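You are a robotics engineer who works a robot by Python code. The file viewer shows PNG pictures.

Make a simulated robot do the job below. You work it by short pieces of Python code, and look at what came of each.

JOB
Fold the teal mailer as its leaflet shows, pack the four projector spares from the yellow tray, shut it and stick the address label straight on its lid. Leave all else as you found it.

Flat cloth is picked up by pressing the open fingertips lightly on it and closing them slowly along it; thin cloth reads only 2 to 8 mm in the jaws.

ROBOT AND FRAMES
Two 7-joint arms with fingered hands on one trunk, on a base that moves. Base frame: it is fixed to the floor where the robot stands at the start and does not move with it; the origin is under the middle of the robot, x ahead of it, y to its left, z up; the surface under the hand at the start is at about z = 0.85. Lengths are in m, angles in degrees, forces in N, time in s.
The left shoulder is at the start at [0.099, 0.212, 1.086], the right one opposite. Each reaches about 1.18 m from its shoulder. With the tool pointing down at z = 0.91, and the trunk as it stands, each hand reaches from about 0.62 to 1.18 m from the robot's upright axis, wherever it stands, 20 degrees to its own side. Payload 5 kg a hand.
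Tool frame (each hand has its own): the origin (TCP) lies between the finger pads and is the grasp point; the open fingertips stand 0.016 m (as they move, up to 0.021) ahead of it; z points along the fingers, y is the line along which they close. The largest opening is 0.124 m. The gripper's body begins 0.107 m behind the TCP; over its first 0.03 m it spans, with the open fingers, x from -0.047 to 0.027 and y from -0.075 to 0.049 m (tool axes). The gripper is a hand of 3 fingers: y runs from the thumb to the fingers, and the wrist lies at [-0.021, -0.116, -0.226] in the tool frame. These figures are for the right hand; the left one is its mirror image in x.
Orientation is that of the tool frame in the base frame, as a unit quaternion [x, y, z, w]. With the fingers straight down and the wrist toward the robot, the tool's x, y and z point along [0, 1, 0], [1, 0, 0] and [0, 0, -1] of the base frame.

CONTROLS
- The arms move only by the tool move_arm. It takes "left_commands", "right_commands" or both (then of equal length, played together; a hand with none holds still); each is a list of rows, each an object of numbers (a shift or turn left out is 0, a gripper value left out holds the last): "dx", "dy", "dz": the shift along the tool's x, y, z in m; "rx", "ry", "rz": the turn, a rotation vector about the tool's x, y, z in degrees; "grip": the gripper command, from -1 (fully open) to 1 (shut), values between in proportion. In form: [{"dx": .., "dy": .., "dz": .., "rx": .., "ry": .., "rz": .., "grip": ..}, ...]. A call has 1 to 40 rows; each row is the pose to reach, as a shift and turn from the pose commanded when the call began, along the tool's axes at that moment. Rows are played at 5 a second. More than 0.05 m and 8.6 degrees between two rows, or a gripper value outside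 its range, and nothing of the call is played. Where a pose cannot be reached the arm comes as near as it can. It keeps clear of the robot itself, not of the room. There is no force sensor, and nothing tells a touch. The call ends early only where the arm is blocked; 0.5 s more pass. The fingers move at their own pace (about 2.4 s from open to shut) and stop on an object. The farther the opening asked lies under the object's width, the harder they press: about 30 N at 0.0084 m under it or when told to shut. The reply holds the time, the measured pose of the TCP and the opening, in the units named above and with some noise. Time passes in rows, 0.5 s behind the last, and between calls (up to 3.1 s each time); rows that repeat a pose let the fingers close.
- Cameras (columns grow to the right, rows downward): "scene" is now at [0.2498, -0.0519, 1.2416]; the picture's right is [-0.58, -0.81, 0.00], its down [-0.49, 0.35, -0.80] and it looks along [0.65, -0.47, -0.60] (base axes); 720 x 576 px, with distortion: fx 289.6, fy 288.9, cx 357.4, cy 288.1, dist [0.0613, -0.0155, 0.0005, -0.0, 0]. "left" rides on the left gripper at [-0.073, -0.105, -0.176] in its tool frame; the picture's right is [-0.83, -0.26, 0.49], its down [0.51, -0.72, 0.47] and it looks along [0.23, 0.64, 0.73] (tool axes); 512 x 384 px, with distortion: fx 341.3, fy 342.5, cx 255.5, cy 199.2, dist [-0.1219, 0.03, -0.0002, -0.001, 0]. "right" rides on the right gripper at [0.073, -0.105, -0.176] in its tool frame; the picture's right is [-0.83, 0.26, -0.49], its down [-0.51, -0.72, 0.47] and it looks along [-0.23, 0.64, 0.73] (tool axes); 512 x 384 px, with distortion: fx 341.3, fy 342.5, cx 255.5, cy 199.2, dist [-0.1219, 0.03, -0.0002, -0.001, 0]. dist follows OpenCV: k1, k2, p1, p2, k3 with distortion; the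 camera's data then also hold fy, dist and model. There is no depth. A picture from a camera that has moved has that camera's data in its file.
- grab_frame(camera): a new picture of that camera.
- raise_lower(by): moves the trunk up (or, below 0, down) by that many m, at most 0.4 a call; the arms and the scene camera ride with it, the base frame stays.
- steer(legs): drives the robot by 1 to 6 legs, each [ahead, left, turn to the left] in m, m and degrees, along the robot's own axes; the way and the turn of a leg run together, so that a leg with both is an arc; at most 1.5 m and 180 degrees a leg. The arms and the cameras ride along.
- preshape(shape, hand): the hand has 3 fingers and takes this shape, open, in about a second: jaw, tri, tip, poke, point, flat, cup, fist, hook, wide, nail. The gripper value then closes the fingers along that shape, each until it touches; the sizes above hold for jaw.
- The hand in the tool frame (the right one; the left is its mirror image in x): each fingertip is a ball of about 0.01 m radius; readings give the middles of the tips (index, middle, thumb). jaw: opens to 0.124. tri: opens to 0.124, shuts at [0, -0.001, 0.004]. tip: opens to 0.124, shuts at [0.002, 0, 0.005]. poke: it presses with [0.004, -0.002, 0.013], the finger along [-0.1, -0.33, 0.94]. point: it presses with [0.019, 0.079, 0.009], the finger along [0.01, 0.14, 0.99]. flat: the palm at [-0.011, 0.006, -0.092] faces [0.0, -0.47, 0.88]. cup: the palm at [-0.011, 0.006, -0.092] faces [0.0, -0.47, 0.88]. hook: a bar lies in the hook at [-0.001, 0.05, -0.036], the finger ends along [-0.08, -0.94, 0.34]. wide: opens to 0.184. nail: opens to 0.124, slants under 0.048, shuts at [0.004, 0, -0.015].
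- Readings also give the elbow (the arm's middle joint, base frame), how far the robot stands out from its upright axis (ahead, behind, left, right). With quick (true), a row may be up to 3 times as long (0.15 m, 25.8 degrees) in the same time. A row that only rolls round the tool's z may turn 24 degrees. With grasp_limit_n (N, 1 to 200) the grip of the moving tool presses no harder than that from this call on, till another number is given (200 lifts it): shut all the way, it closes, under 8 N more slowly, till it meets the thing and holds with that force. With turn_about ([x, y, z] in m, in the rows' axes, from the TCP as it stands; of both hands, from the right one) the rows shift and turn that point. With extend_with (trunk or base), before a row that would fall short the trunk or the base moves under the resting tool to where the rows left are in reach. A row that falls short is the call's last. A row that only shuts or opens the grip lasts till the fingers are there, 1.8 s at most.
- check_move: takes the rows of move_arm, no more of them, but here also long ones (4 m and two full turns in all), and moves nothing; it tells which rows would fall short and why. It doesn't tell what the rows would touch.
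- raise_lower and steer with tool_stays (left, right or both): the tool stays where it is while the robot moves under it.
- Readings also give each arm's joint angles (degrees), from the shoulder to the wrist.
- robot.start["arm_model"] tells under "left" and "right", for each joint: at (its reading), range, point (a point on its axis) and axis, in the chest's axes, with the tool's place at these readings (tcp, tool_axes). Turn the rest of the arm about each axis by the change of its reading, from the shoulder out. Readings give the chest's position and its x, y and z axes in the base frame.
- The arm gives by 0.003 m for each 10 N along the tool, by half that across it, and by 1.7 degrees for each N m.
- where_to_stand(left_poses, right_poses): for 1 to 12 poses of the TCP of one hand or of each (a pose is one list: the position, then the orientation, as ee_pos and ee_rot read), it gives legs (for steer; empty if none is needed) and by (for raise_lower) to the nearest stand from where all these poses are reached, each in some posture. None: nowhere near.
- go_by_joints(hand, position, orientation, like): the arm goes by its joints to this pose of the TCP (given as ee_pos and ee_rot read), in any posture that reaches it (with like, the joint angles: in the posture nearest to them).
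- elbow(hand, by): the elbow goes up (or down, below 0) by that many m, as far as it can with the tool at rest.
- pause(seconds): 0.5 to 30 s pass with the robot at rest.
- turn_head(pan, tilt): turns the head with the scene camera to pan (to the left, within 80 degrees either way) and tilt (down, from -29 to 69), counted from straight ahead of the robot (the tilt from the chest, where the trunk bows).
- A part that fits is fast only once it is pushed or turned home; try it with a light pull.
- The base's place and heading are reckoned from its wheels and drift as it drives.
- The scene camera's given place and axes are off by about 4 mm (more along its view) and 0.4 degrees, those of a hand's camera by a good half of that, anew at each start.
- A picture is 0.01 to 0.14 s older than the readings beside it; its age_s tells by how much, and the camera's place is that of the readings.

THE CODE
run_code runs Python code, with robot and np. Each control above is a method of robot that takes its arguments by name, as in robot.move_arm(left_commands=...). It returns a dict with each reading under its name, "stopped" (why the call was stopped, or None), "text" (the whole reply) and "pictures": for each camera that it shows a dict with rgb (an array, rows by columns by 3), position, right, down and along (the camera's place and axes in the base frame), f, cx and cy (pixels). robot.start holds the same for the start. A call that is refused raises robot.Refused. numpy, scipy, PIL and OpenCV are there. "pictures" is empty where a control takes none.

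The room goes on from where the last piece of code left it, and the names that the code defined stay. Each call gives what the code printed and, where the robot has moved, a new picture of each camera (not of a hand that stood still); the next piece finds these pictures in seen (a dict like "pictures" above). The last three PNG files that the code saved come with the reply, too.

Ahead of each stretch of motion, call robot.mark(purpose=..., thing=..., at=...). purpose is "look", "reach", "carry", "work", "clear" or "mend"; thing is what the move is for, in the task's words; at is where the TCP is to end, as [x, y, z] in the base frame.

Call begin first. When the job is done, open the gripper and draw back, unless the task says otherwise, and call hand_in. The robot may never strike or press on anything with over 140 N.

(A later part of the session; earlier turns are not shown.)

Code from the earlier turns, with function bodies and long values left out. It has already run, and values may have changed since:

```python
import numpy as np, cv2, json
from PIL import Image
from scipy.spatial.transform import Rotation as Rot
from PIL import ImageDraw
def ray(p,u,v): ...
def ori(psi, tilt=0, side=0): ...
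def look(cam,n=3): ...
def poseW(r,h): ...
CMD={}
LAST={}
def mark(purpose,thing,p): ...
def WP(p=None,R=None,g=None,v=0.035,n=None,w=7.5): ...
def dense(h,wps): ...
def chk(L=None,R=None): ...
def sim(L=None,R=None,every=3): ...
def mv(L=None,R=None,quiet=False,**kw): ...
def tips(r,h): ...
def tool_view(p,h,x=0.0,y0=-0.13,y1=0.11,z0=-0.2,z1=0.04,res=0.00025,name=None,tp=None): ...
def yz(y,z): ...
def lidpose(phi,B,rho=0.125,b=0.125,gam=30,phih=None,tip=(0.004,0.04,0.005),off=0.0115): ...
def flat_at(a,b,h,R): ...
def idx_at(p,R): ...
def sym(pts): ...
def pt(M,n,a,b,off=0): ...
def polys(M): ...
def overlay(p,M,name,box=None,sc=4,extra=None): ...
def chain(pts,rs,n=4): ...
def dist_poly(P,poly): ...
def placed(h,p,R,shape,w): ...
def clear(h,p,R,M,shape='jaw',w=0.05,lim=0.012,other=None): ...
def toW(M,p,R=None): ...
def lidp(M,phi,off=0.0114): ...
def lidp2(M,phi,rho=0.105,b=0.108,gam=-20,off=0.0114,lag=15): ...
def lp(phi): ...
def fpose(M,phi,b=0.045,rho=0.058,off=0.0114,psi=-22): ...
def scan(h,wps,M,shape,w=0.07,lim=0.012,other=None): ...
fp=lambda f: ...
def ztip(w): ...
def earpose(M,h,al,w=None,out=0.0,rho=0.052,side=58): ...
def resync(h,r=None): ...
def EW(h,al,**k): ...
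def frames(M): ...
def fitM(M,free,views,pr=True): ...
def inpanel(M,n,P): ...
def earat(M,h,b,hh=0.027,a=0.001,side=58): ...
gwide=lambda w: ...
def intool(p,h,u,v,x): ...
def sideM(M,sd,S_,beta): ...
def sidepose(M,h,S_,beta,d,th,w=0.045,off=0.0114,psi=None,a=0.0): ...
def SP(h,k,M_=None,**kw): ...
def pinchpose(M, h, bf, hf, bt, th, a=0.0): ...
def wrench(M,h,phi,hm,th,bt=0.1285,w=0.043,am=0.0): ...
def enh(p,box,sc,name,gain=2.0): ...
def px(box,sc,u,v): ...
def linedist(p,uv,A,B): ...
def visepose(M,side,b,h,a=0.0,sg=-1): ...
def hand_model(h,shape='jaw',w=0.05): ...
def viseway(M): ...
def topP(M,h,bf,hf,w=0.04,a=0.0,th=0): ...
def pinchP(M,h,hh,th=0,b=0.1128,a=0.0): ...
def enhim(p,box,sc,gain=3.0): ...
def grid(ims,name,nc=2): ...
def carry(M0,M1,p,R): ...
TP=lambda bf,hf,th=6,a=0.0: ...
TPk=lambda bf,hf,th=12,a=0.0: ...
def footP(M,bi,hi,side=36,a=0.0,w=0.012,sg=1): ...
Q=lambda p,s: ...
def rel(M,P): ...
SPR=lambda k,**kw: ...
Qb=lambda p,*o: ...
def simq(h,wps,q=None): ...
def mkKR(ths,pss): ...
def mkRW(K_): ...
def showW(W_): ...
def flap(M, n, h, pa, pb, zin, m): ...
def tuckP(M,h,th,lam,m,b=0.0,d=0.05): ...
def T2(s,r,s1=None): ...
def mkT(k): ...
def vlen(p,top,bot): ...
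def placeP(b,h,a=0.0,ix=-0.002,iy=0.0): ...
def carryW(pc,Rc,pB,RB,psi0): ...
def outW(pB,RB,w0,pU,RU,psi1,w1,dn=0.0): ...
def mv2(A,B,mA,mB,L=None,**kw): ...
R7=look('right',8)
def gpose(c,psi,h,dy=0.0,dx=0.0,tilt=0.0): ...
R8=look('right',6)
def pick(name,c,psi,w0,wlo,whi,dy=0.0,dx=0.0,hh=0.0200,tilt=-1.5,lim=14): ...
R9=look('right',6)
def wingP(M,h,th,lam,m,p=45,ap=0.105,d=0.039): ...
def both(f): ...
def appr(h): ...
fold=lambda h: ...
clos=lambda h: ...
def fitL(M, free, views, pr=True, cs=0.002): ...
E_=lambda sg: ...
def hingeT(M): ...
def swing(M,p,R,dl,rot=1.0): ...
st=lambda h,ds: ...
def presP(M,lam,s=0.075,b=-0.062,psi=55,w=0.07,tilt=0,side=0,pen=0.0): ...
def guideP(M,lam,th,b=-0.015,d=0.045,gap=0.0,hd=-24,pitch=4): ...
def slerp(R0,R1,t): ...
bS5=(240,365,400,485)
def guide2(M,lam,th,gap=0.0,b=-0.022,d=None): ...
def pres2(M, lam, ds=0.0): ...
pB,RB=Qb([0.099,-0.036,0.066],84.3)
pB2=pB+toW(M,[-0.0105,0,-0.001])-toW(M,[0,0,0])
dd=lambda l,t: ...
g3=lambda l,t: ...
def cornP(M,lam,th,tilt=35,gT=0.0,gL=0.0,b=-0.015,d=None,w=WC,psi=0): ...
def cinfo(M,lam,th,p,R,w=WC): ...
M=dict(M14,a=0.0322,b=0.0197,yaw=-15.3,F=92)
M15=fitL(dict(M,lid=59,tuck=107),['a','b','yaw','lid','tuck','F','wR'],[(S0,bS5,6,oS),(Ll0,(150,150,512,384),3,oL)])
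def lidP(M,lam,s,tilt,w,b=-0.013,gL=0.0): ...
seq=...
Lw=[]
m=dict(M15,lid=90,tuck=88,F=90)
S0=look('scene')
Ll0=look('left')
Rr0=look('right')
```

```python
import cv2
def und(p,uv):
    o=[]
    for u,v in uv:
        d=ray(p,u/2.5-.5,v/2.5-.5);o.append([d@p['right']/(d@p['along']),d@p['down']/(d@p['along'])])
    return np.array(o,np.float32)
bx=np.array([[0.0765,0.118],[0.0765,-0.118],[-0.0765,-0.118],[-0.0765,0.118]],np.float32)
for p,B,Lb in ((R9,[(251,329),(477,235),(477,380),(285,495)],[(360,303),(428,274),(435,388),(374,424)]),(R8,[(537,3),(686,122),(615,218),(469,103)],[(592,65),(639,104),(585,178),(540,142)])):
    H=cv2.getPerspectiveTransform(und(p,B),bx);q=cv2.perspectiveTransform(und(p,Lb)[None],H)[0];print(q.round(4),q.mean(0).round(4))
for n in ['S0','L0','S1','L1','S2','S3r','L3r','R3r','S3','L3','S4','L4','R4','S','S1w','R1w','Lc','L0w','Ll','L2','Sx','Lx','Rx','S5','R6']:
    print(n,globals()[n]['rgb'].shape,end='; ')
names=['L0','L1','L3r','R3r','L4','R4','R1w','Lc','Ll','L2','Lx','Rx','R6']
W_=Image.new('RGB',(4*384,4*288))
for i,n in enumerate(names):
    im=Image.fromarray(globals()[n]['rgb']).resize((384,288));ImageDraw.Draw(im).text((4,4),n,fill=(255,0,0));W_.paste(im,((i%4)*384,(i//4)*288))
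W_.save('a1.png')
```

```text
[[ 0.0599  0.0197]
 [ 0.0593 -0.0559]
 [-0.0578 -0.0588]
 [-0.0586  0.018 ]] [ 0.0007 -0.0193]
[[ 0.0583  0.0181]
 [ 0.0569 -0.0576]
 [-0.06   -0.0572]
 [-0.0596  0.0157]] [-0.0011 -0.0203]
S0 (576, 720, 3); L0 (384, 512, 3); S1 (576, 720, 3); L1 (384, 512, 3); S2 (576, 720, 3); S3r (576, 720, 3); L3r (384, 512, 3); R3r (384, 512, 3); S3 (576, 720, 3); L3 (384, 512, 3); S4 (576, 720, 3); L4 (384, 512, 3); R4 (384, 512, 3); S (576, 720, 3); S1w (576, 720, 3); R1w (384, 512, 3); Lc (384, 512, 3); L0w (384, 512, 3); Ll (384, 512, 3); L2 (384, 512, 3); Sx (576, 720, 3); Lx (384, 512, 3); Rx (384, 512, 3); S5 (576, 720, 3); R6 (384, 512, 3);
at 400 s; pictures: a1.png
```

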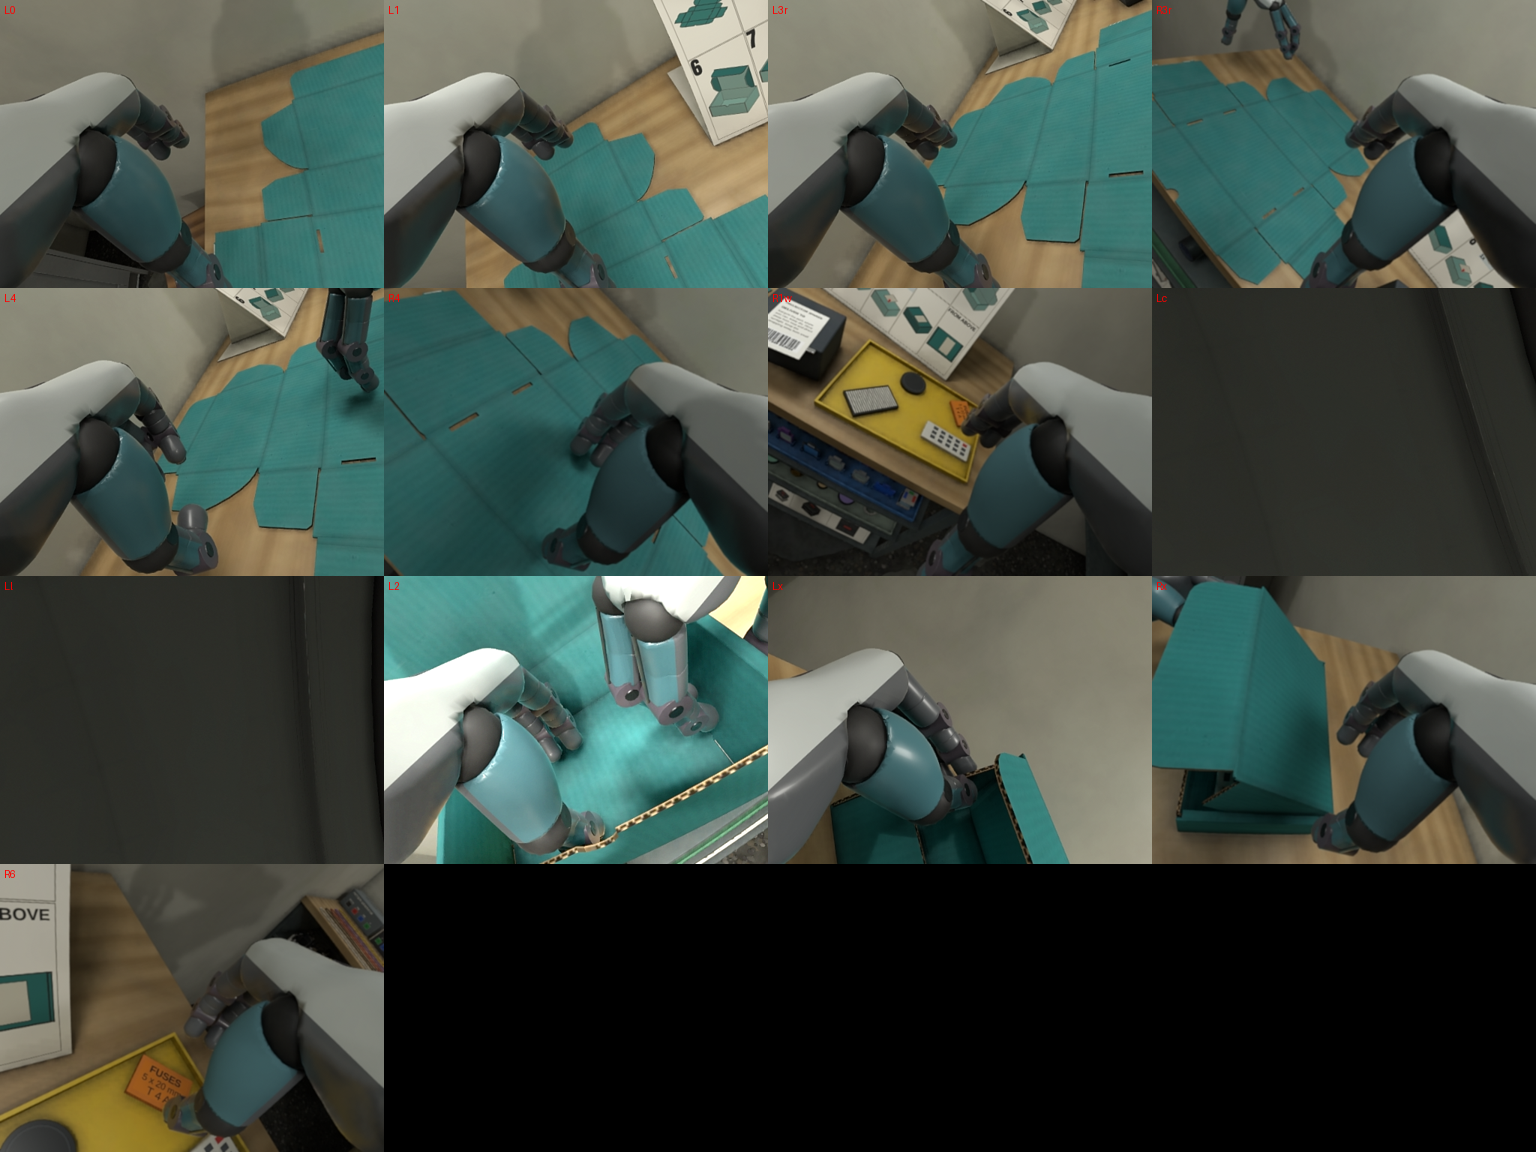

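```python
M=dict(M15,a=0.030,lid=90.7,tuck=88,F=90)
LB=dict(c=np.array([-0.0563,-0.4047,0.075]),hd=11.6,L=0.114,W=0.075)
def labT(c,hd,pitch=0): return np.array(c,float),Rot.from_euler('ZY',[hd,pitch],degrees=True).as_matrix()
def gripL(c,Rl,dpsi,e=0.011,db=0.0):
    R=Rl@ori(dpsi,90,0);return c+Rl@[-LB['L']/2+e,db,0]-R@[0,-0.002,0.0045],R
def placeT(M,al,dh=0.0):
    # label pose with its far edge on the lid, raised by al at the near end
    far=toW(M,[LB['L']/2,-0.020,0.0785+dh]);Rl=labT(far,M['yaw'],al)[1];return far-Rl@[LB['L']/2,0,0],Rl
for dpsi in (0,10,20,30):
    pk,Rk=gripL(*labT(LB['c'],LB['hd']),dpsi);pp,Rp=gripL(*placeT(M,18),dpsi)
    pre=pk-Rk[:,2]*0.045
    Rw=[WP([0.105,-0.06,0.135],slerp(RB,Rk,0.08)),WP([-0.02,-0.22,0.185],slerp(RB,Rk,0.45)),WP([-0.14,-0.39,0.14],slerp(RB,Rk,0.85)),WP(pre,Rk),WP(pk,Rk),WP(pk+[0,0,0.07],Rk),WP(pp+[0,0,0.04],Rp),WP(pp,Rp)]
    o=simq('right',Rw);D=dense('right',Rw)
    ik_=[i for i,d in enumerate(D) if np.allclose(d[0],pk)][0]
    print(dpsi,len(o),'maxerr',round(max(e for q,e,el in o),4),'maxstep',np.abs(np.diff([q for q,e,el in o],axis=0)).max(0).round())
    for i in (ik_,-1): print('   ',o[i][0].round(),o[i][2].round(2))
    print('   ',clear('right',pp,Rp,M,'jaw',0.0,0.015),clear('right',pk,Rk,M,'jaw',0.03,0.03))
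    chk(R=Rw)
```

```text
0 38 maxerr 0.0 maxstep [17.  7. 16.  9. 52.  8. 55.]
    [ 11.  28.   4. 109.  19.  35.  11.] [-0.76 -0.5  -0.02]
    [  26.  -19.  -27.  105.   69.   34. -101.] [-0.66 -0.1  -0.06]
    [('thumb', 'F', 6), ('thumb', 'lid', 6), ('thumb', 'tuck', 6)] [('thumb', 'table', 19)]
38 rows: every row is in reach
right fingertips at the last pose, as now bent (base frame): [[0.738, -0.171, 1.003], [0.723, -0.191, 1.004], [0.709, -0.162, 0.92]]
10 38 maxerr 0.0 maxstep [18. 10. 15.  9. 49.  9. 52.]
    [ 16.  54. -17. 105.  47.  52.  -1.] [-0.71 -0.65  0.1 ]
    [ 25. -17. -25. 108.  76.  24. -99.] [-0.67 -0.12 -0.07]
    [('thumb', 'F', 6), ('thumb', 'lid', 6), ('thumb', 'tuck', 6)] [('thumb', 'table', 19)]
38 rows: every row is in reach
right fingertips at the last pose, as now bent (base frame): [[0.737, -0.17, 1.003], [0.725, -0.193, 1.003], [0.709, -0.162, 0.92]]
20 38 maxerr 0.0 maxstep [21.  8. 22.  8. 12.  7. 15.]
    [  21.   14.   22.  100.  146.  -53. -109.] [-0.7  -0.4  -0.07]
    [ 25. -12. -24. 111.  87.  16. -99.] [-0.66 -0.16 -0.08]
    [('thumb', 'F', 6), ('thumb', 'lid', 5), ('thumb', 'tuck', 5)] [('thumb', 'table', 18)]
38 rows: every row is in reach
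right fingertips at the last pose, as now bent (base frame): [[0.735, -0.17, 1.004], [0.728, -0.193, 1.002], [0.708, -0.162, 0.92]]
30 38 maxerr 0.0 maxstep [16.  6. 15.  8. 10.  6. 13.]
    [  22.   23.   16.   95.  154.  -59. -109.] [-0.69 -0.47 -0.05]
    [  24.  -14.  -17.  112.  118.    2. -124.] [-0.67 -0.15 -0.07]
    [('thumb', 'F', 5), ('thumb', 'lid', 5), ('thumb', 'tuck', 5)] [('thumb', 'table', 17)]
38 rows: every row is in reach
right fingertips at the last pose, as now bent (base frame): [[0.734, -0.169, 1.004], [0.731, -0.194, 1.002], [0.709, -0.163, 0.92]]
at 400 s; pictures: scene
```

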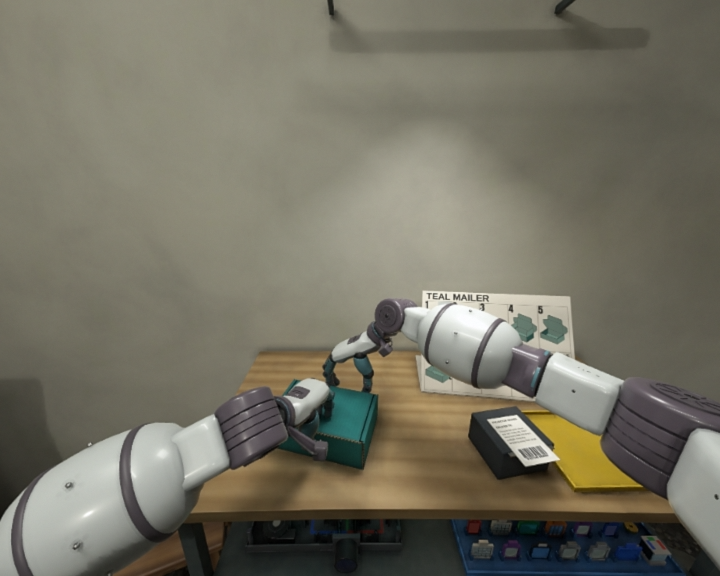

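```python
S0=look('scene',6);bx_=(455,395,575,490)
def labC(c,Rl): return np.array([c+Rl@[sa*LB['L']/2,sb*LB['W']/2,0] for sa,sb in ((1,1),(1,-1),(-1,-1),(-1,1))])
overlay(S0,None,'o_s.png',bx_,9,extra=labC(*labT(LB['c'],LB['hd'])))
overlay(R7,None,'o_r.png',(60,0,320,200),5,extra=labC(*labT(LB['c'],LB['hd'])))
DP=20
pk,Rk=gripL(*labT(LB['c'],LB['hd']),DP,e=0.012);pre=pk-Rk[:,2]*0.05
Rw=[WP(pB2+[0.006,-0.008,0.045],slerp(RB,Rk,0.02),v=0.03),WP([0.085,-0.10,0.16],slerp(RB,Rk,0.14),v=0.045),WP([-0.04,-0.25,0.195],slerp(RB,Rk,0.5),v=0.045,g=gwide(0.045)),WP([-0.15,-0.40,0.145],slerp(RB,Rk,0.88),v=0.045,g=gwide(0.03)),WP(pre+[-0.005,0,0.012],Rk,v=0.035),WP(pre,Rk),WP(n=1)]
WL=0.06
def pressL(M,a,b,h,psi=-45,tilt=-6,w=WL):
    R=toW(M,[0,0,0],ori(psi,tilt,0))[1];return toW(M,[a,b,h+0.010])-R@[-0.009,w/2+0.010,0.005],R
pH,RH=pressL(M,0.03,0.075,0.135)
pl0,Rl0=CMD['left']
Lw=[WP(pl0+[0,0,0.012],Rl0,n=2),WP(pl0+[0,0.005,0.05],slerp(Rl0,RH,0.12),v=0.025),WP(pH,RH,g=gwide(WL),v=0.02,w=6)]
DL,DR=dense('left',Lw),dense('right',Rw);qL,qR=simq('left',Lw),simq('right',Rw)
for i in range(len(DR)):
    l=DL[min(i,len(DL)-1)];p,R,g=DR[i];w=(p+R@[-.021,-.116,-.226])
    print(i,p.round(3),'wr',w.round(2),qR[i][0].round(),qR[i][2].round(2),clear('right',p,R,M,'jaw',(1-g)*0.092,0.02,placed('left',l[0],l[1],'jaw',0.055)),'|',qL[min(i,len(qL)-1)][0].round() if i<len(qL) else '',clear('left',l[0],l[1],M,'jaw',0.055,0.012) if i<len(qL) else '')
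chk(L=Lw,R=Rw)
```

```text
o_s.png box (455, 395, 575, 490) sc 9
o_r.png box (60, 0, 320, 200) sc 5
0 [ 0.112 -0.045  0.088] wr [ 0.09 -0.16  0.31] [104.  26. -77.  73.  93. -59. -28.] [-0.25 -0.45  0.29] [('index', 'K', 7), ('index', 'lid', 7), ('thumb', 'K', 8), ('thumb', 'lid', 8), ('thumb', 'wR', 18)] | [ 74.  46. -56. 124.  23. -70.  53.] [('index', 'lid', 5), ('middle', 'lid', 5), ('thumb', 'F', 11)]
1 [ 0.115 -0.049  0.11 ] wr [ 0.09 -0.17  0.33] [105.  26. -76.  74.  93. -60. -28.] [-0.25 -0.46  0.3 ] [] | [ 74.  46. -56. 124.  23. -70.  53.] [('index', 'lid', 11), ('middle', 'lid', 11), ('thumb', 'F', 11)]
2 [ 0.1   -0.075  0.135] wr [ 0.06 -0.21  0.35] [104.  33. -74.  82.  93. -55. -25.] [-0.27 -0.51  0.3 ] [] | [ 77.  46. -55. 124.  29. -70.  49.] []
3 [ 0.085 -0.1    0.16 ] wr [ 0.02 -0.25  0.36] [102.  39. -71.  89.  92. -51. -23.] [-0.3  -0.55  0.3 ] [] | [ 79.  47. -55. 124.  34. -71.  46.] []
4 [ 0.06  -0.13   0.167] wr [-0.02 -0.29  0.35] [ 98.  46. -69.  97.  91. -44. -22.] [-0.34 -0.59  0.29] [] | [ 81.  48. -55. 120.  42. -68.  38.] []
5 [ 0.035 -0.16   0.174] wr [-0.06 -0.34  0.33] [ 94.  53. -67. 104.  91. -36. -22.] [-0.38 -0.64  0.28] [] | [ 84.  48. -55. 116.  50. -66.  29.] []
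6 [ 0.01  -0.19   0.181] wr [-0.11 -0.37  0.31] [ 90.  59. -65. 110.  92. -28. -24.] [-0.43 -0.67  0.28] [] | [ 86.  48. -55. 112.  58. -66.  20.] []
7 [-0.015 -0.22   0.188] wr [-0.15 -0.41  0.3 ] [ 84.  65. -62. 114.  97. -19. -29.] [-0.48 -0.7   0.28] [] | [ 87.  48. -55. 107.  65. -67.  11.] []
8 [-0.04  -0.25   0.195] wr [-0.19 -0.44  0.27] [ 71.  70. -51. 118. 110. -13. -44.] [-0.54 -0.71  0.27] [] | [ 89.  47. -55. 102.  71. -69.   2.] []
9 [-0.062 -0.28   0.185] wr [-0.22 -0.47  0.24] [ 42.  65. -22. 120. 121. -14. -62.] [-0.6  -0.7   0.19] [] | [ 91.  45. -55.  97.  76. -72.  -7.] []
10 [-0.084 -0.31   0.175] wr [-0.25 -0.5   0.19] [ 26.  54.  -2. 120. 126. -20. -73.] [-0.66 -0.66  0.11] [] | [ 93.  43. -55.  92.  80. -75. -15.] []
11 [-0.106 -0.34   0.165] wr [-0.28 -0.52  0.15] [ 18.  43.   9. 119. 130. -28. -82.] [-0.7  -0.6   0.04] [] | [ 95.  41. -55.  86.  83. -79. -23.] []
12 [-0.128 -0.37   0.155] wr [-0.31 -0.54  0.11] [ 14.  33.  16. 118. 135. -35. -90.] [-0.74 -0.54 -0.  ] [] |  
13 [-0.15  -0.4    0.145] wr [-0.33 -0.56  0.07] [ 13.  25.  22. 116. 140. -42. -96.] [-0.76 -0.49 -0.03] [] |  
14 [-0.151 -0.414  0.126] wr [-0.33 -0.57  0.04] [  14.   21.   23.  112.  142.  -46. -100.] [-0.75 -0.46 -0.05] [] |  
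15 [-0.151 -0.428  0.108] wr [-0.33 -0.57  0.01] [  15.   17.   25.  108.  145.  -51. -103.] [-0.75 -0.43 -0.06] [] |  
16 [-0.152 -0.442  0.089] wr [-0.33 -0.58 -0.03] [  16.   15.   26.  104.  147.  -55. -106.] [-0.74 -0.41 -0.07] [] |  
17 [-0.147 -0.442  0.077] wr [-0.33 -0.58 -0.04] [  17.   14.   26.  102.  147.  -56. -107.] [-0.73 -0.41 -0.07] [] |  
18 [-0.147 -0.442  0.077] wr [-0.33 -0.58 -0.04] [  17.   14.   26.  102.  147.  -56. -107.] [-0.73 -0.41 -0.07] [] |  
19 rows: every row is in reach
left fingertips at the last pose, as now bent (base frame): [[0.832, -0.128, 0.995], [0.856, -0.124, 0.995], [0.828, -0.055, 1.005]]
right fingertips at the last pose, as now bent (base frame): [[0.452, -0.546, 0.97], [0.456, -0.571, 0.971], [0.452, -0.555, 0.882]]
at 400 s; pictures: scene, o_s.png, o_r.png
```

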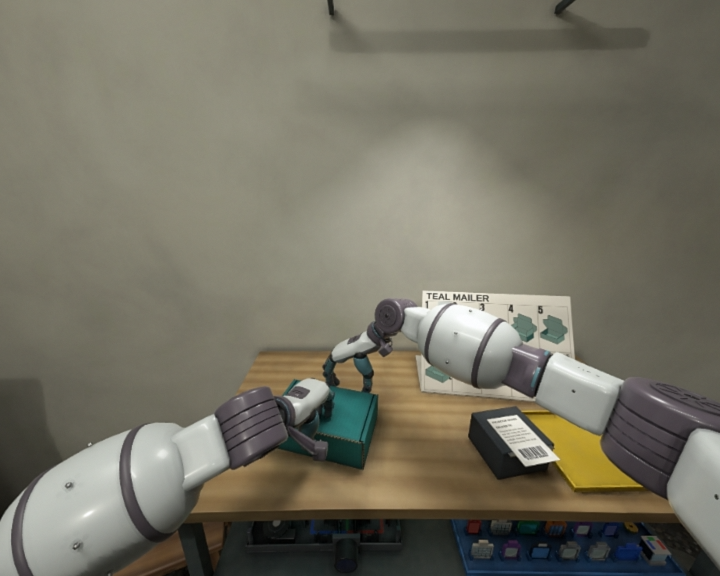

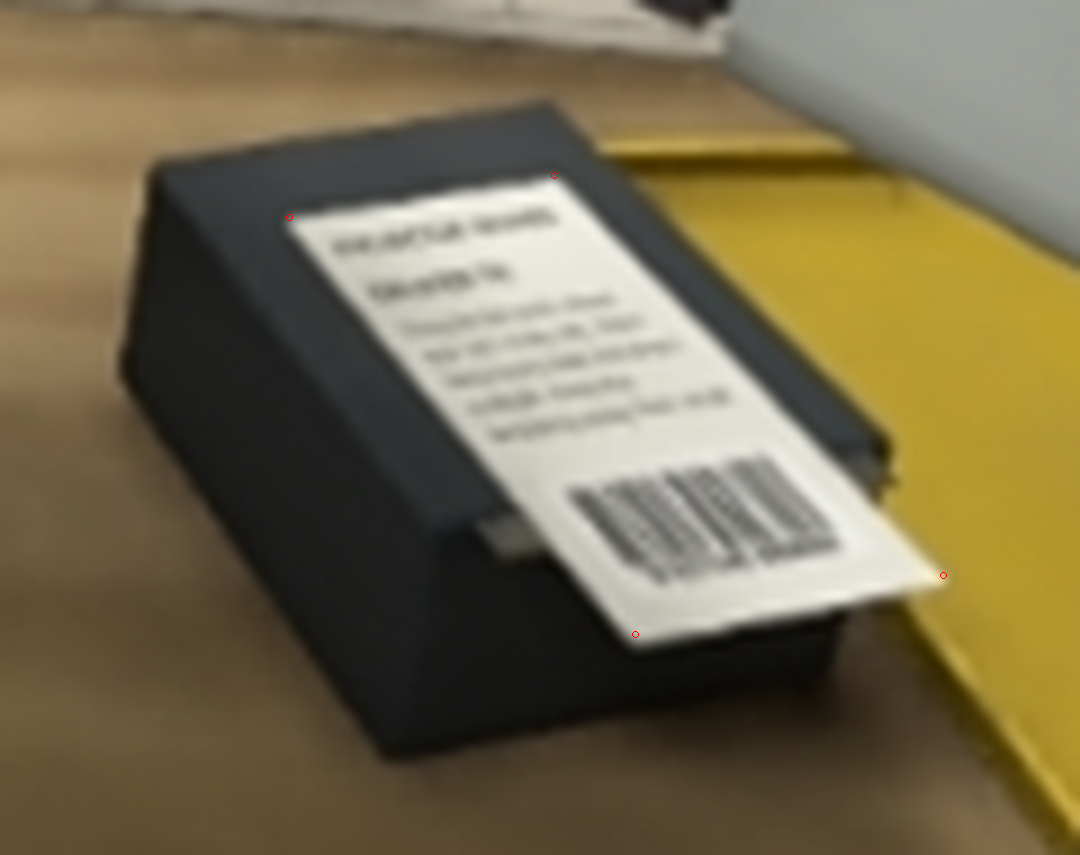

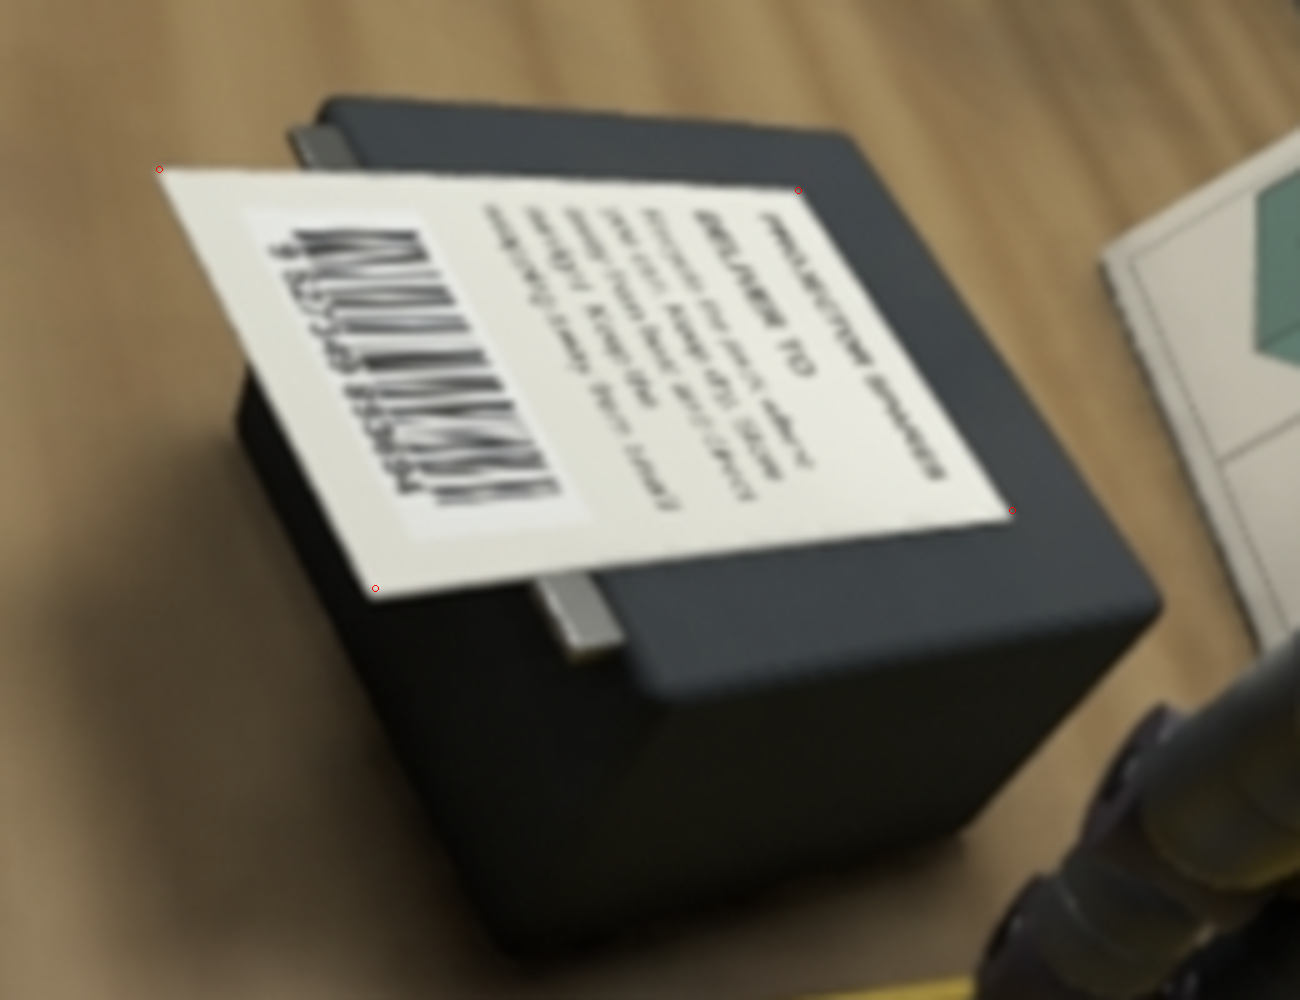

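```python
mark('reach','address label',pre)
r=mv(L=Lw,R=Rw)
S0=look('scene');enh(S0,bS5,6,'e_s.png',1.6);Rr0=look('right');overlay(Rr0,None,'o_r.png',(0,0,512,384),2.5,extra=labC(*labT(LB['c'],LB['hd'])));Ll0=look('left');overlay(Ll0,M,'o_l.png',(0,0,512,384),2.5)
```

```text
t 404.9 stopped None
  left [0.0668 0.1203 0.1558] err mm [-0.6 -1.7  1.6] deg [0.  0.2 0.1] w 0.059 q [97, 42, -58, 86, 85, -78, -22] elb [-0.32  0.44  0.28]
  right [-0.148  -0.4429  0.0764] err mm [-1.2 -0.6 -0.6] deg [ 0.3 -0.3 -0. ] w 0.0284 q [17, 13, 27, 102, 145, -57, -106] elb [-0.73 -0.39 -0.07]
o_r.png box (0, 0, 512, 384) sc 2.5
o_l.png box (0, 0, 512, 384) sc 2.5
at 405 s; pictures: scene, right, left, e_s.png, o_r.png, o_l.png
```

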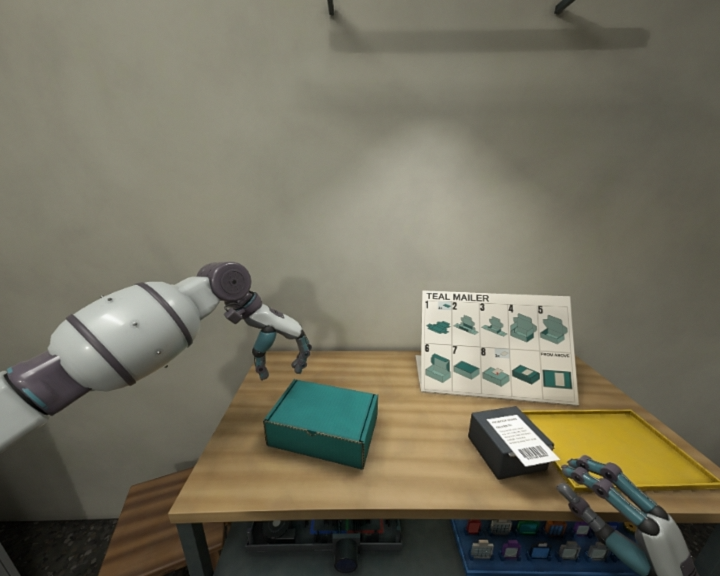

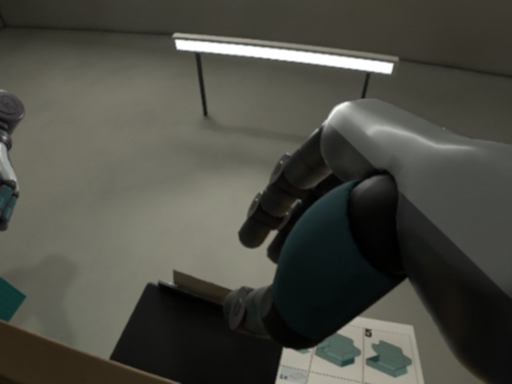

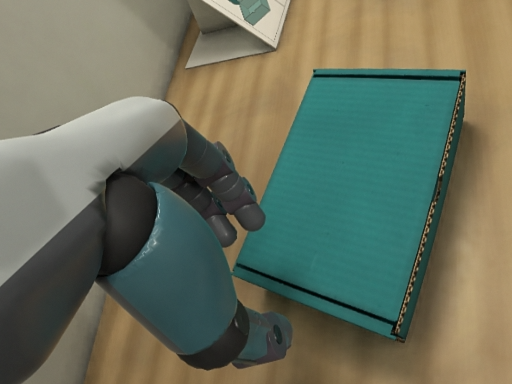

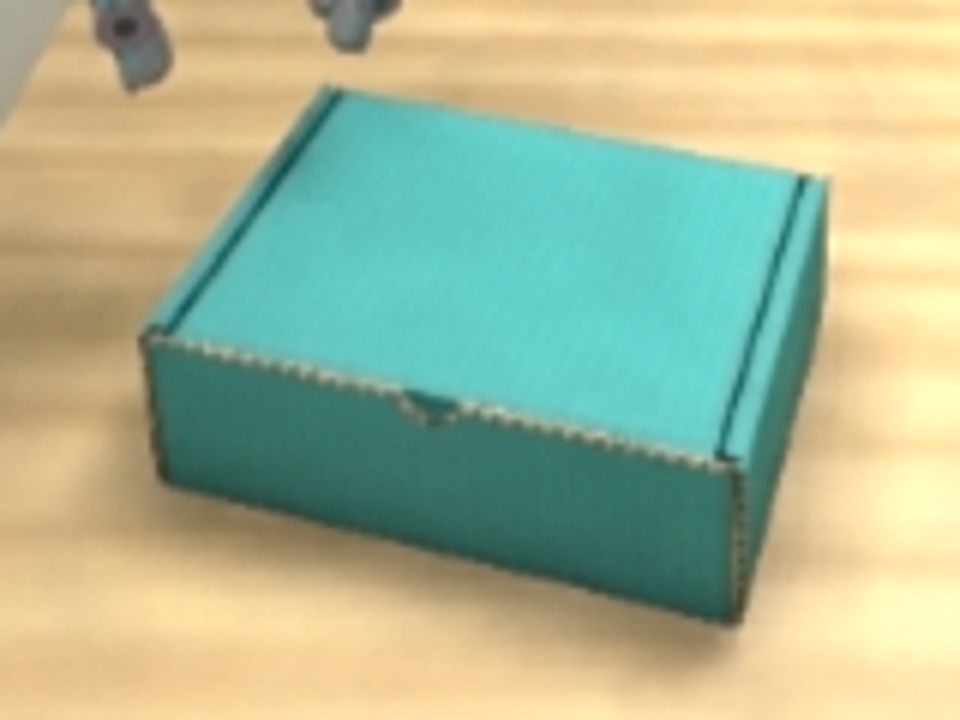

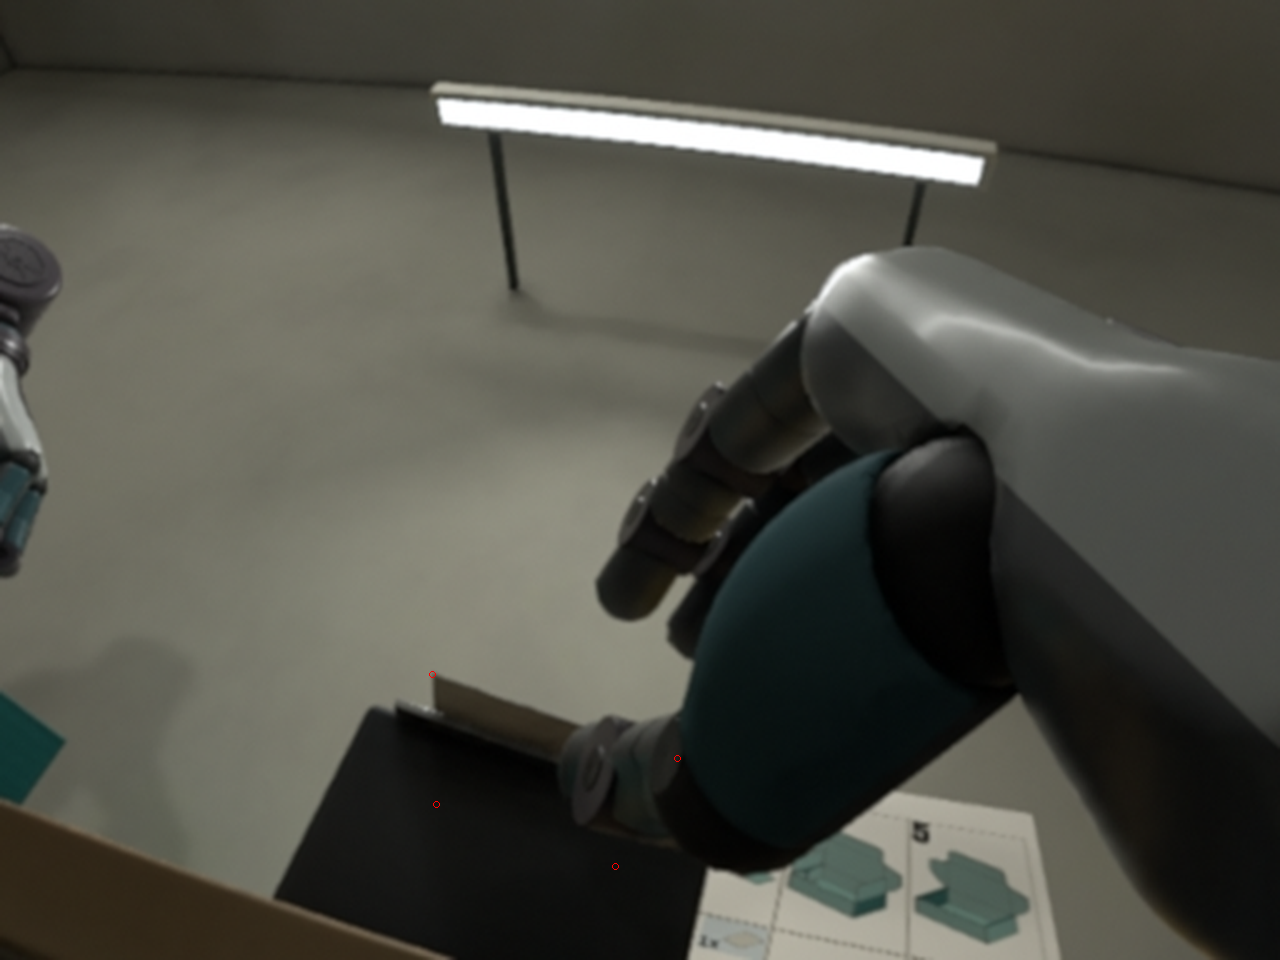

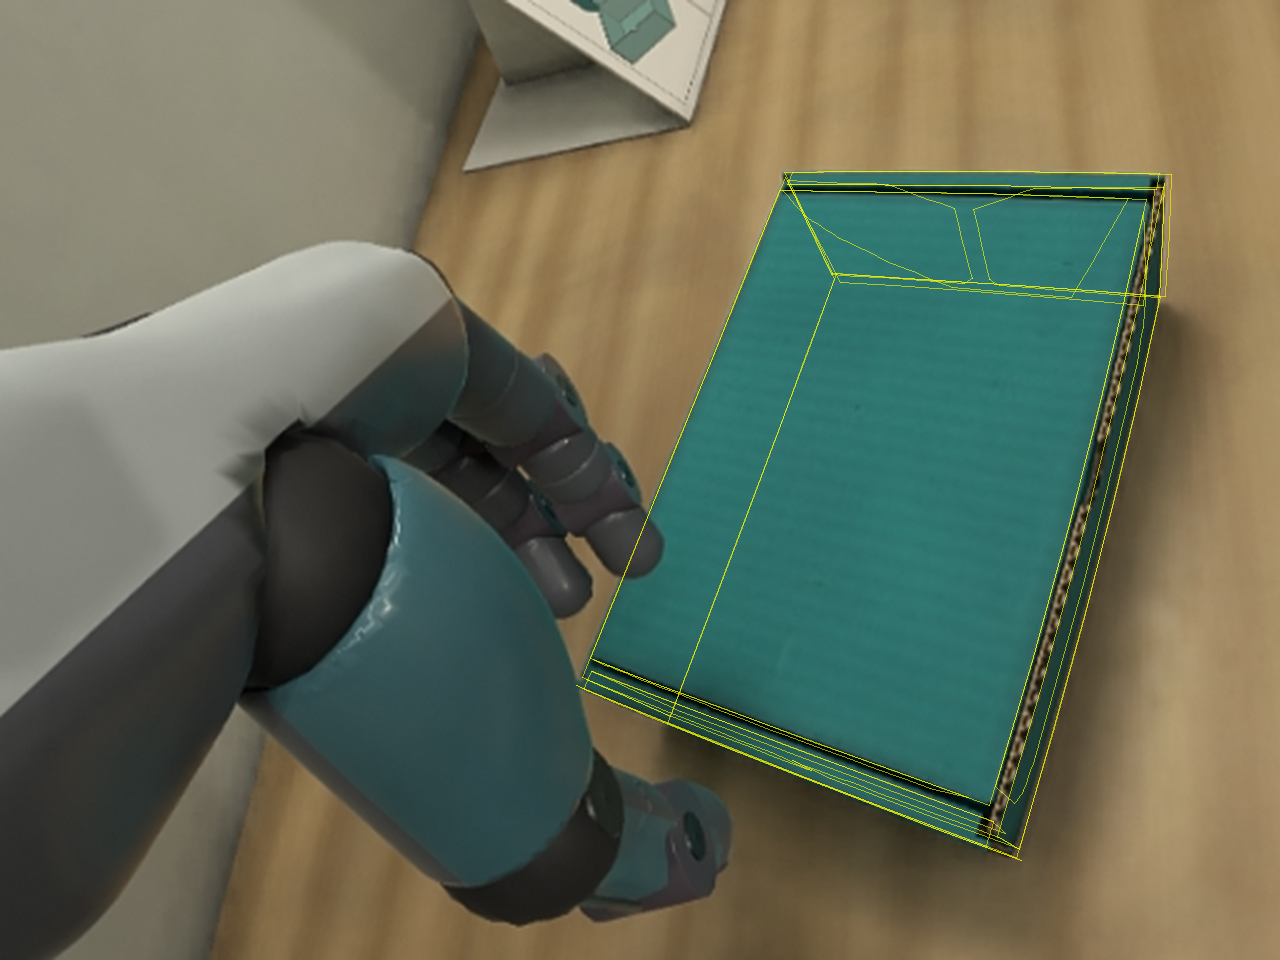

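```python
enh(S0,(415,285,585,410),7,'e_s.png',1.0)
pk2=pk+[0,0,0.0002]
Rw=[WP(pk2-Rk[:,2]*0.012,Rk,g=gwide(0.022),v=0.02),WP(pk2,Rk,g=gwide(0.018),n=2),WP(g=1.0,n=1),WP(n=3)]
mark('reach','address label (pinch its overhang)',pk2)
r=mv(R=Rw,grasp_limit_n=12)
print(LAST['right_fingertips'])
S0=look('scene',4);overlay(S0,None,'o_s.png',(455,395,615,520),7,extra=labC(*labT(LB['c'],LB['hd'])));Rr0=look('right');enh(Rr0,(100,150,400,384),4,'e_r.png',2.5)
```

```text
t 408.2 stopped None
  left [0.0669 0.1204 0.1557] err mm [-0.5 -1.7  1.5] deg [0.  0.2 0.1] w 0.059 q [97, 42, -58, 86, 85, -78, -22] elb [-0.32  0.44  0.28]
  right [-0.1051 -0.4165  0.078 ] err mm [-0.9 -0.4  0.8] deg [ 0.1 -0.2  0.2] w 0.001 q [22, 12, 24, 100, 142, -55, -106] elb [-0.69 -0.38 -0.08]
[[0.0077, 0.0069, 0.0042], [-0.0157, 0.007, 0.0041], [0.0, -0.0111, 0.0024]]
o_s.png box (455, 395, 615, 520) sc 7
at 408 s; pictures: scene, right, e_s.png, o_s.png, e_r.png
```

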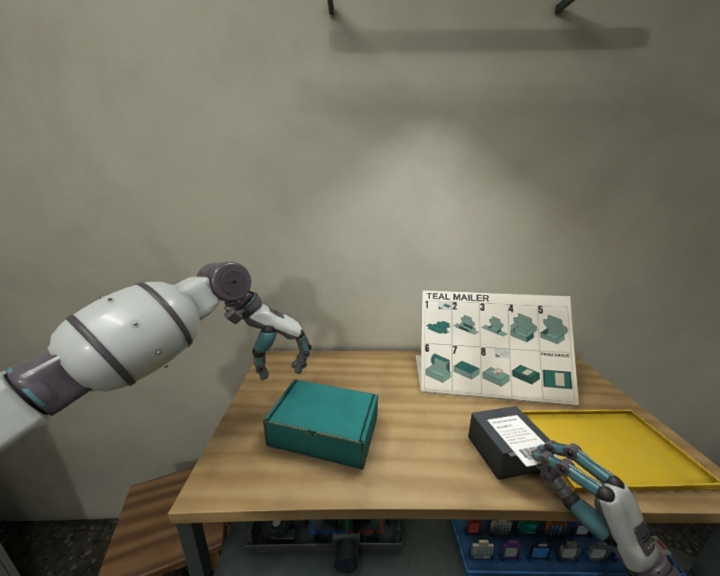

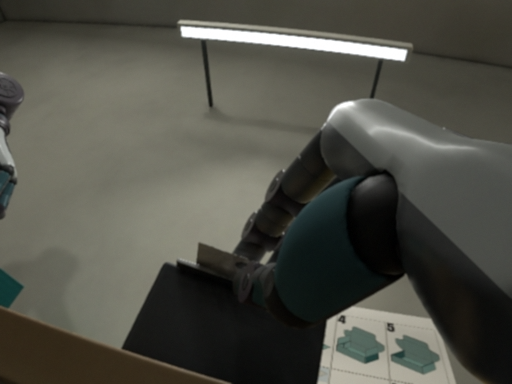

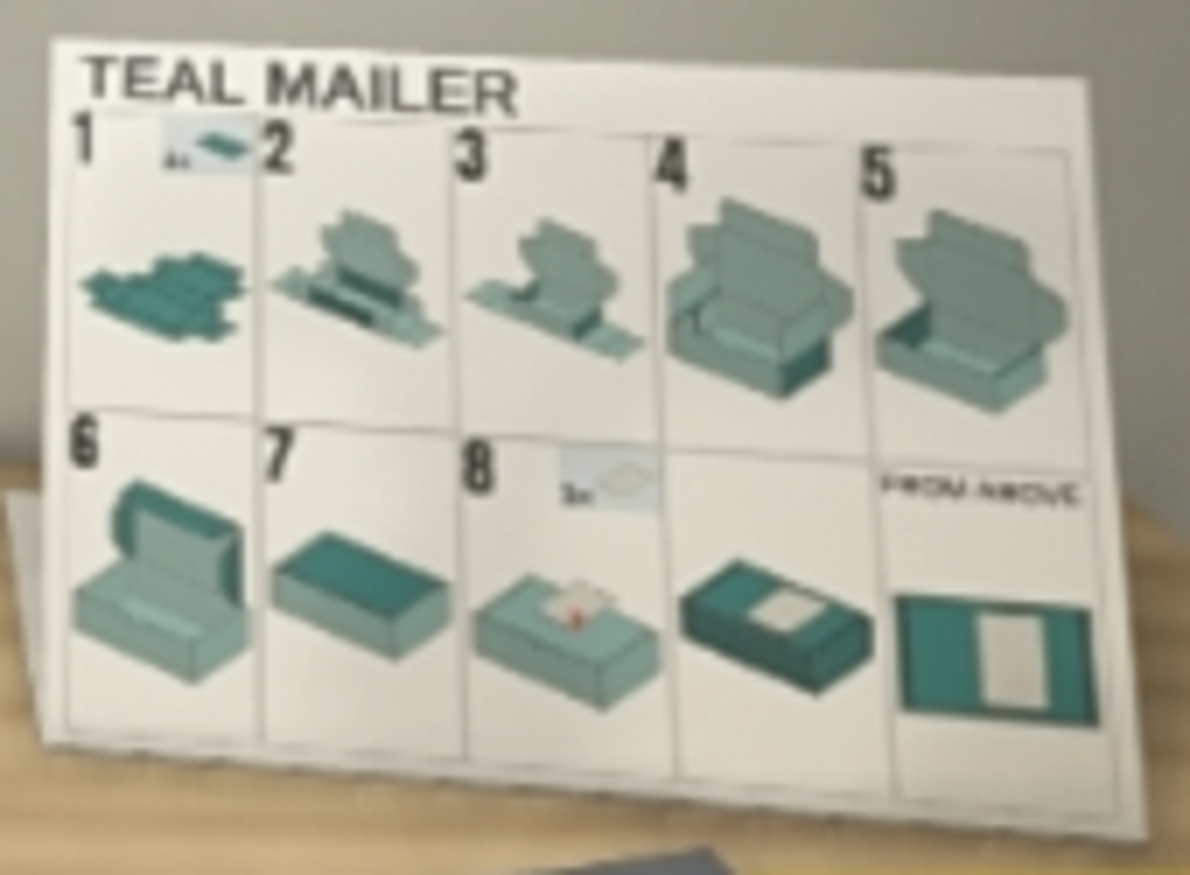

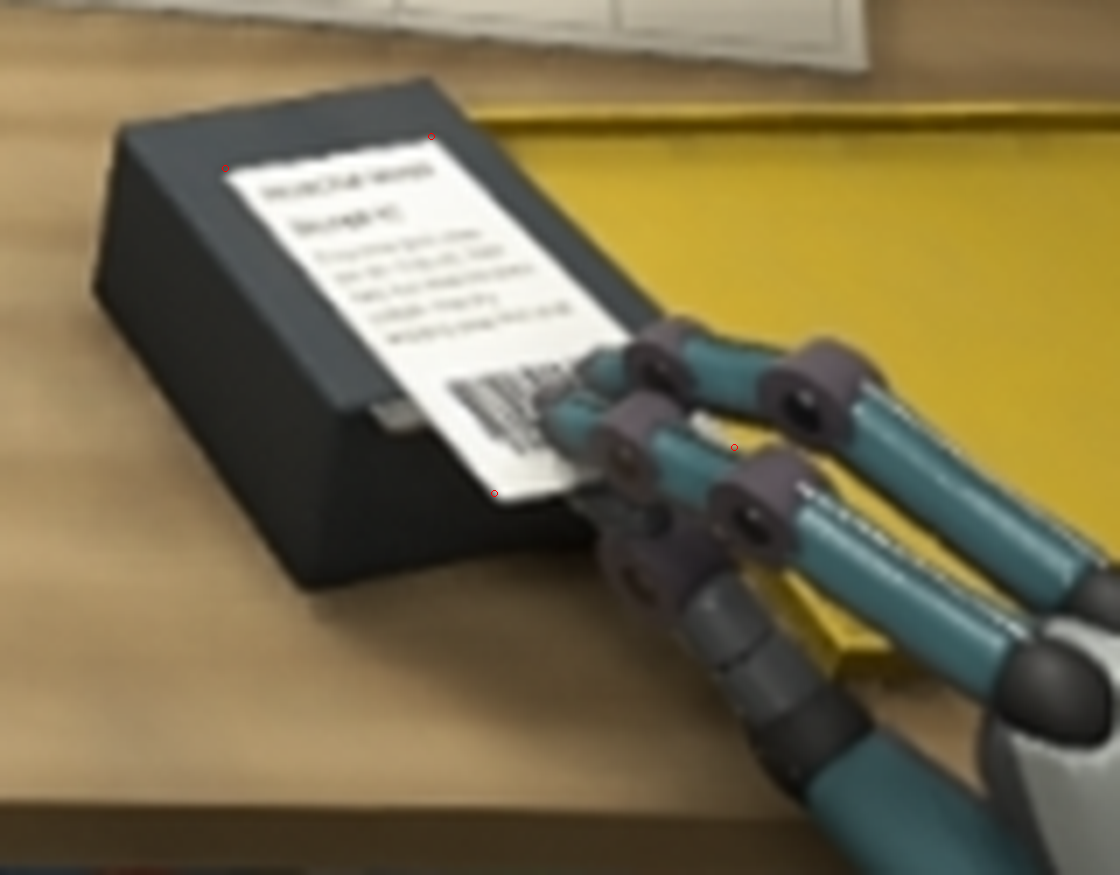

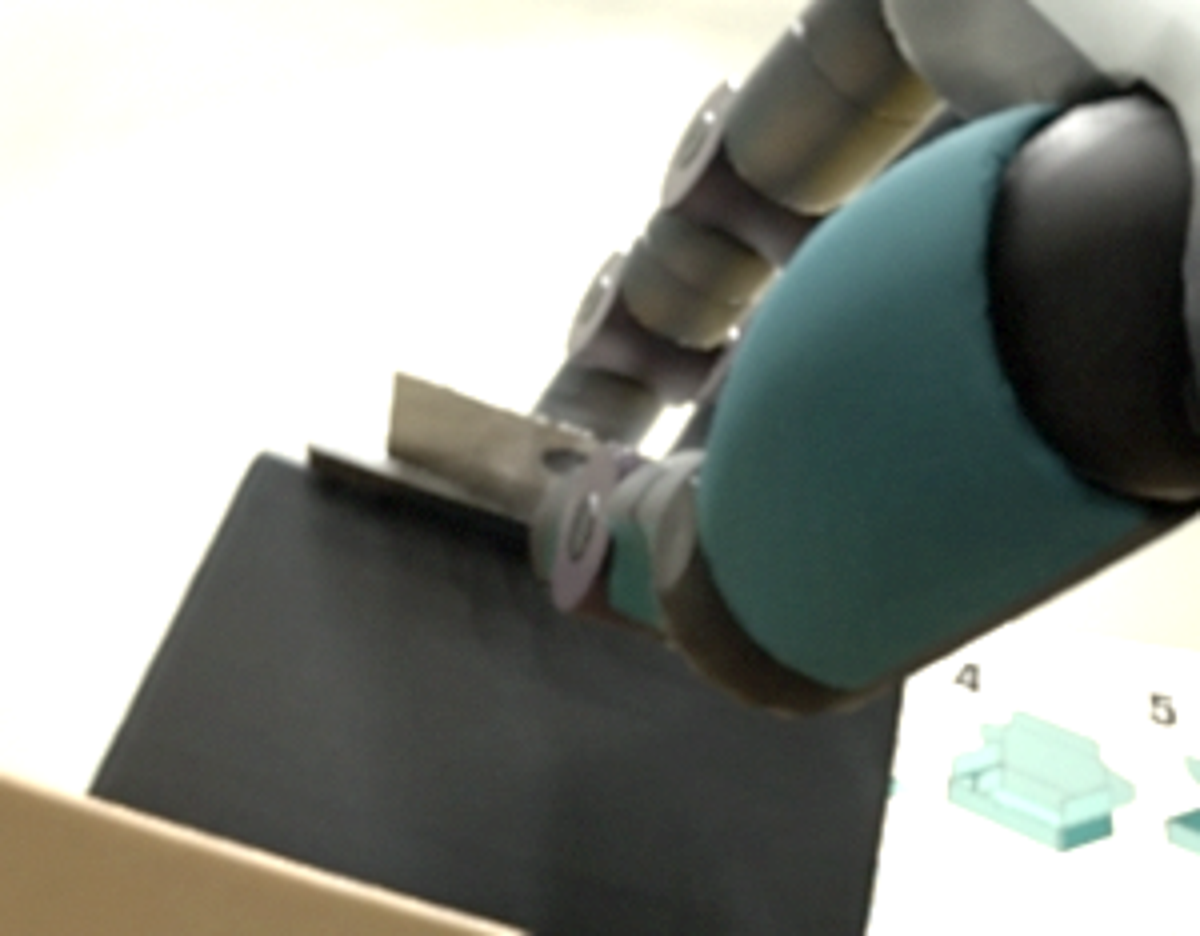

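```python
ua=labT(LB['c'],LB['hd'])[1][:,0]
pLift=pk2-0.012*ua+[0,0,0.035]
Rw=[WP(pk2-0.002*ua+[0,0,0.005],Rk,n=1),WP(pk2-0.006*ua+[0,0,0.015],Rk,n=1),WP(pLift,Rk,n=2)]
mark('carry','address label (lift it off the printer)',pLift)
r=mv(R=Rw)
print(LAST['right_fingertips'])
pm,Rm=poseW(LAST,'right');c0,Rl0_=labT(LB['c'],LB['hd'])
cexp=c0+(pm-np.array([-0.1051,-0.4165,0.078]))
S0=look('scene',4);overlay(S0,None,'o_s.png',(455,380,615,505),7,extra=labC(cexp,Rl0_));Rr0=look('right');overlay(Rr0,None,'o_r.png',(100,150,400,384),4,extra=labC(cexp,Rl0_))
```

```text
t 409.5 stopped None
  left [0.0669 0.1205 0.1556] err mm [-0.5 -1.6  1.4] deg [0.  0.2 0.1] w 0.059 q [97, 42, -58, 86, 85, -78, -22] elb [-0.32  0.44  0.28]
  right [-0.1165 -0.4166  0.1105] err mm [-0.6  1.9 -1.7] deg [ 0.1 -0.1 -0.1] w 0.001 q [20, 13, 24, 105, 142, -52, -103] elb [-0.7  -0.39 -0.07]
[[0.0077, 0.0069, 0.0042], [-0.0157, 0.007, 0.0041], [0.0, -0.0111, 0.0024]]
o_s.png box (455, 380, 615, 505) sc 7
o_r.png box (100, 150, 400, 384) sc 4
at 409 s; pictures: scene, right, o_s.png, o_r.png
```

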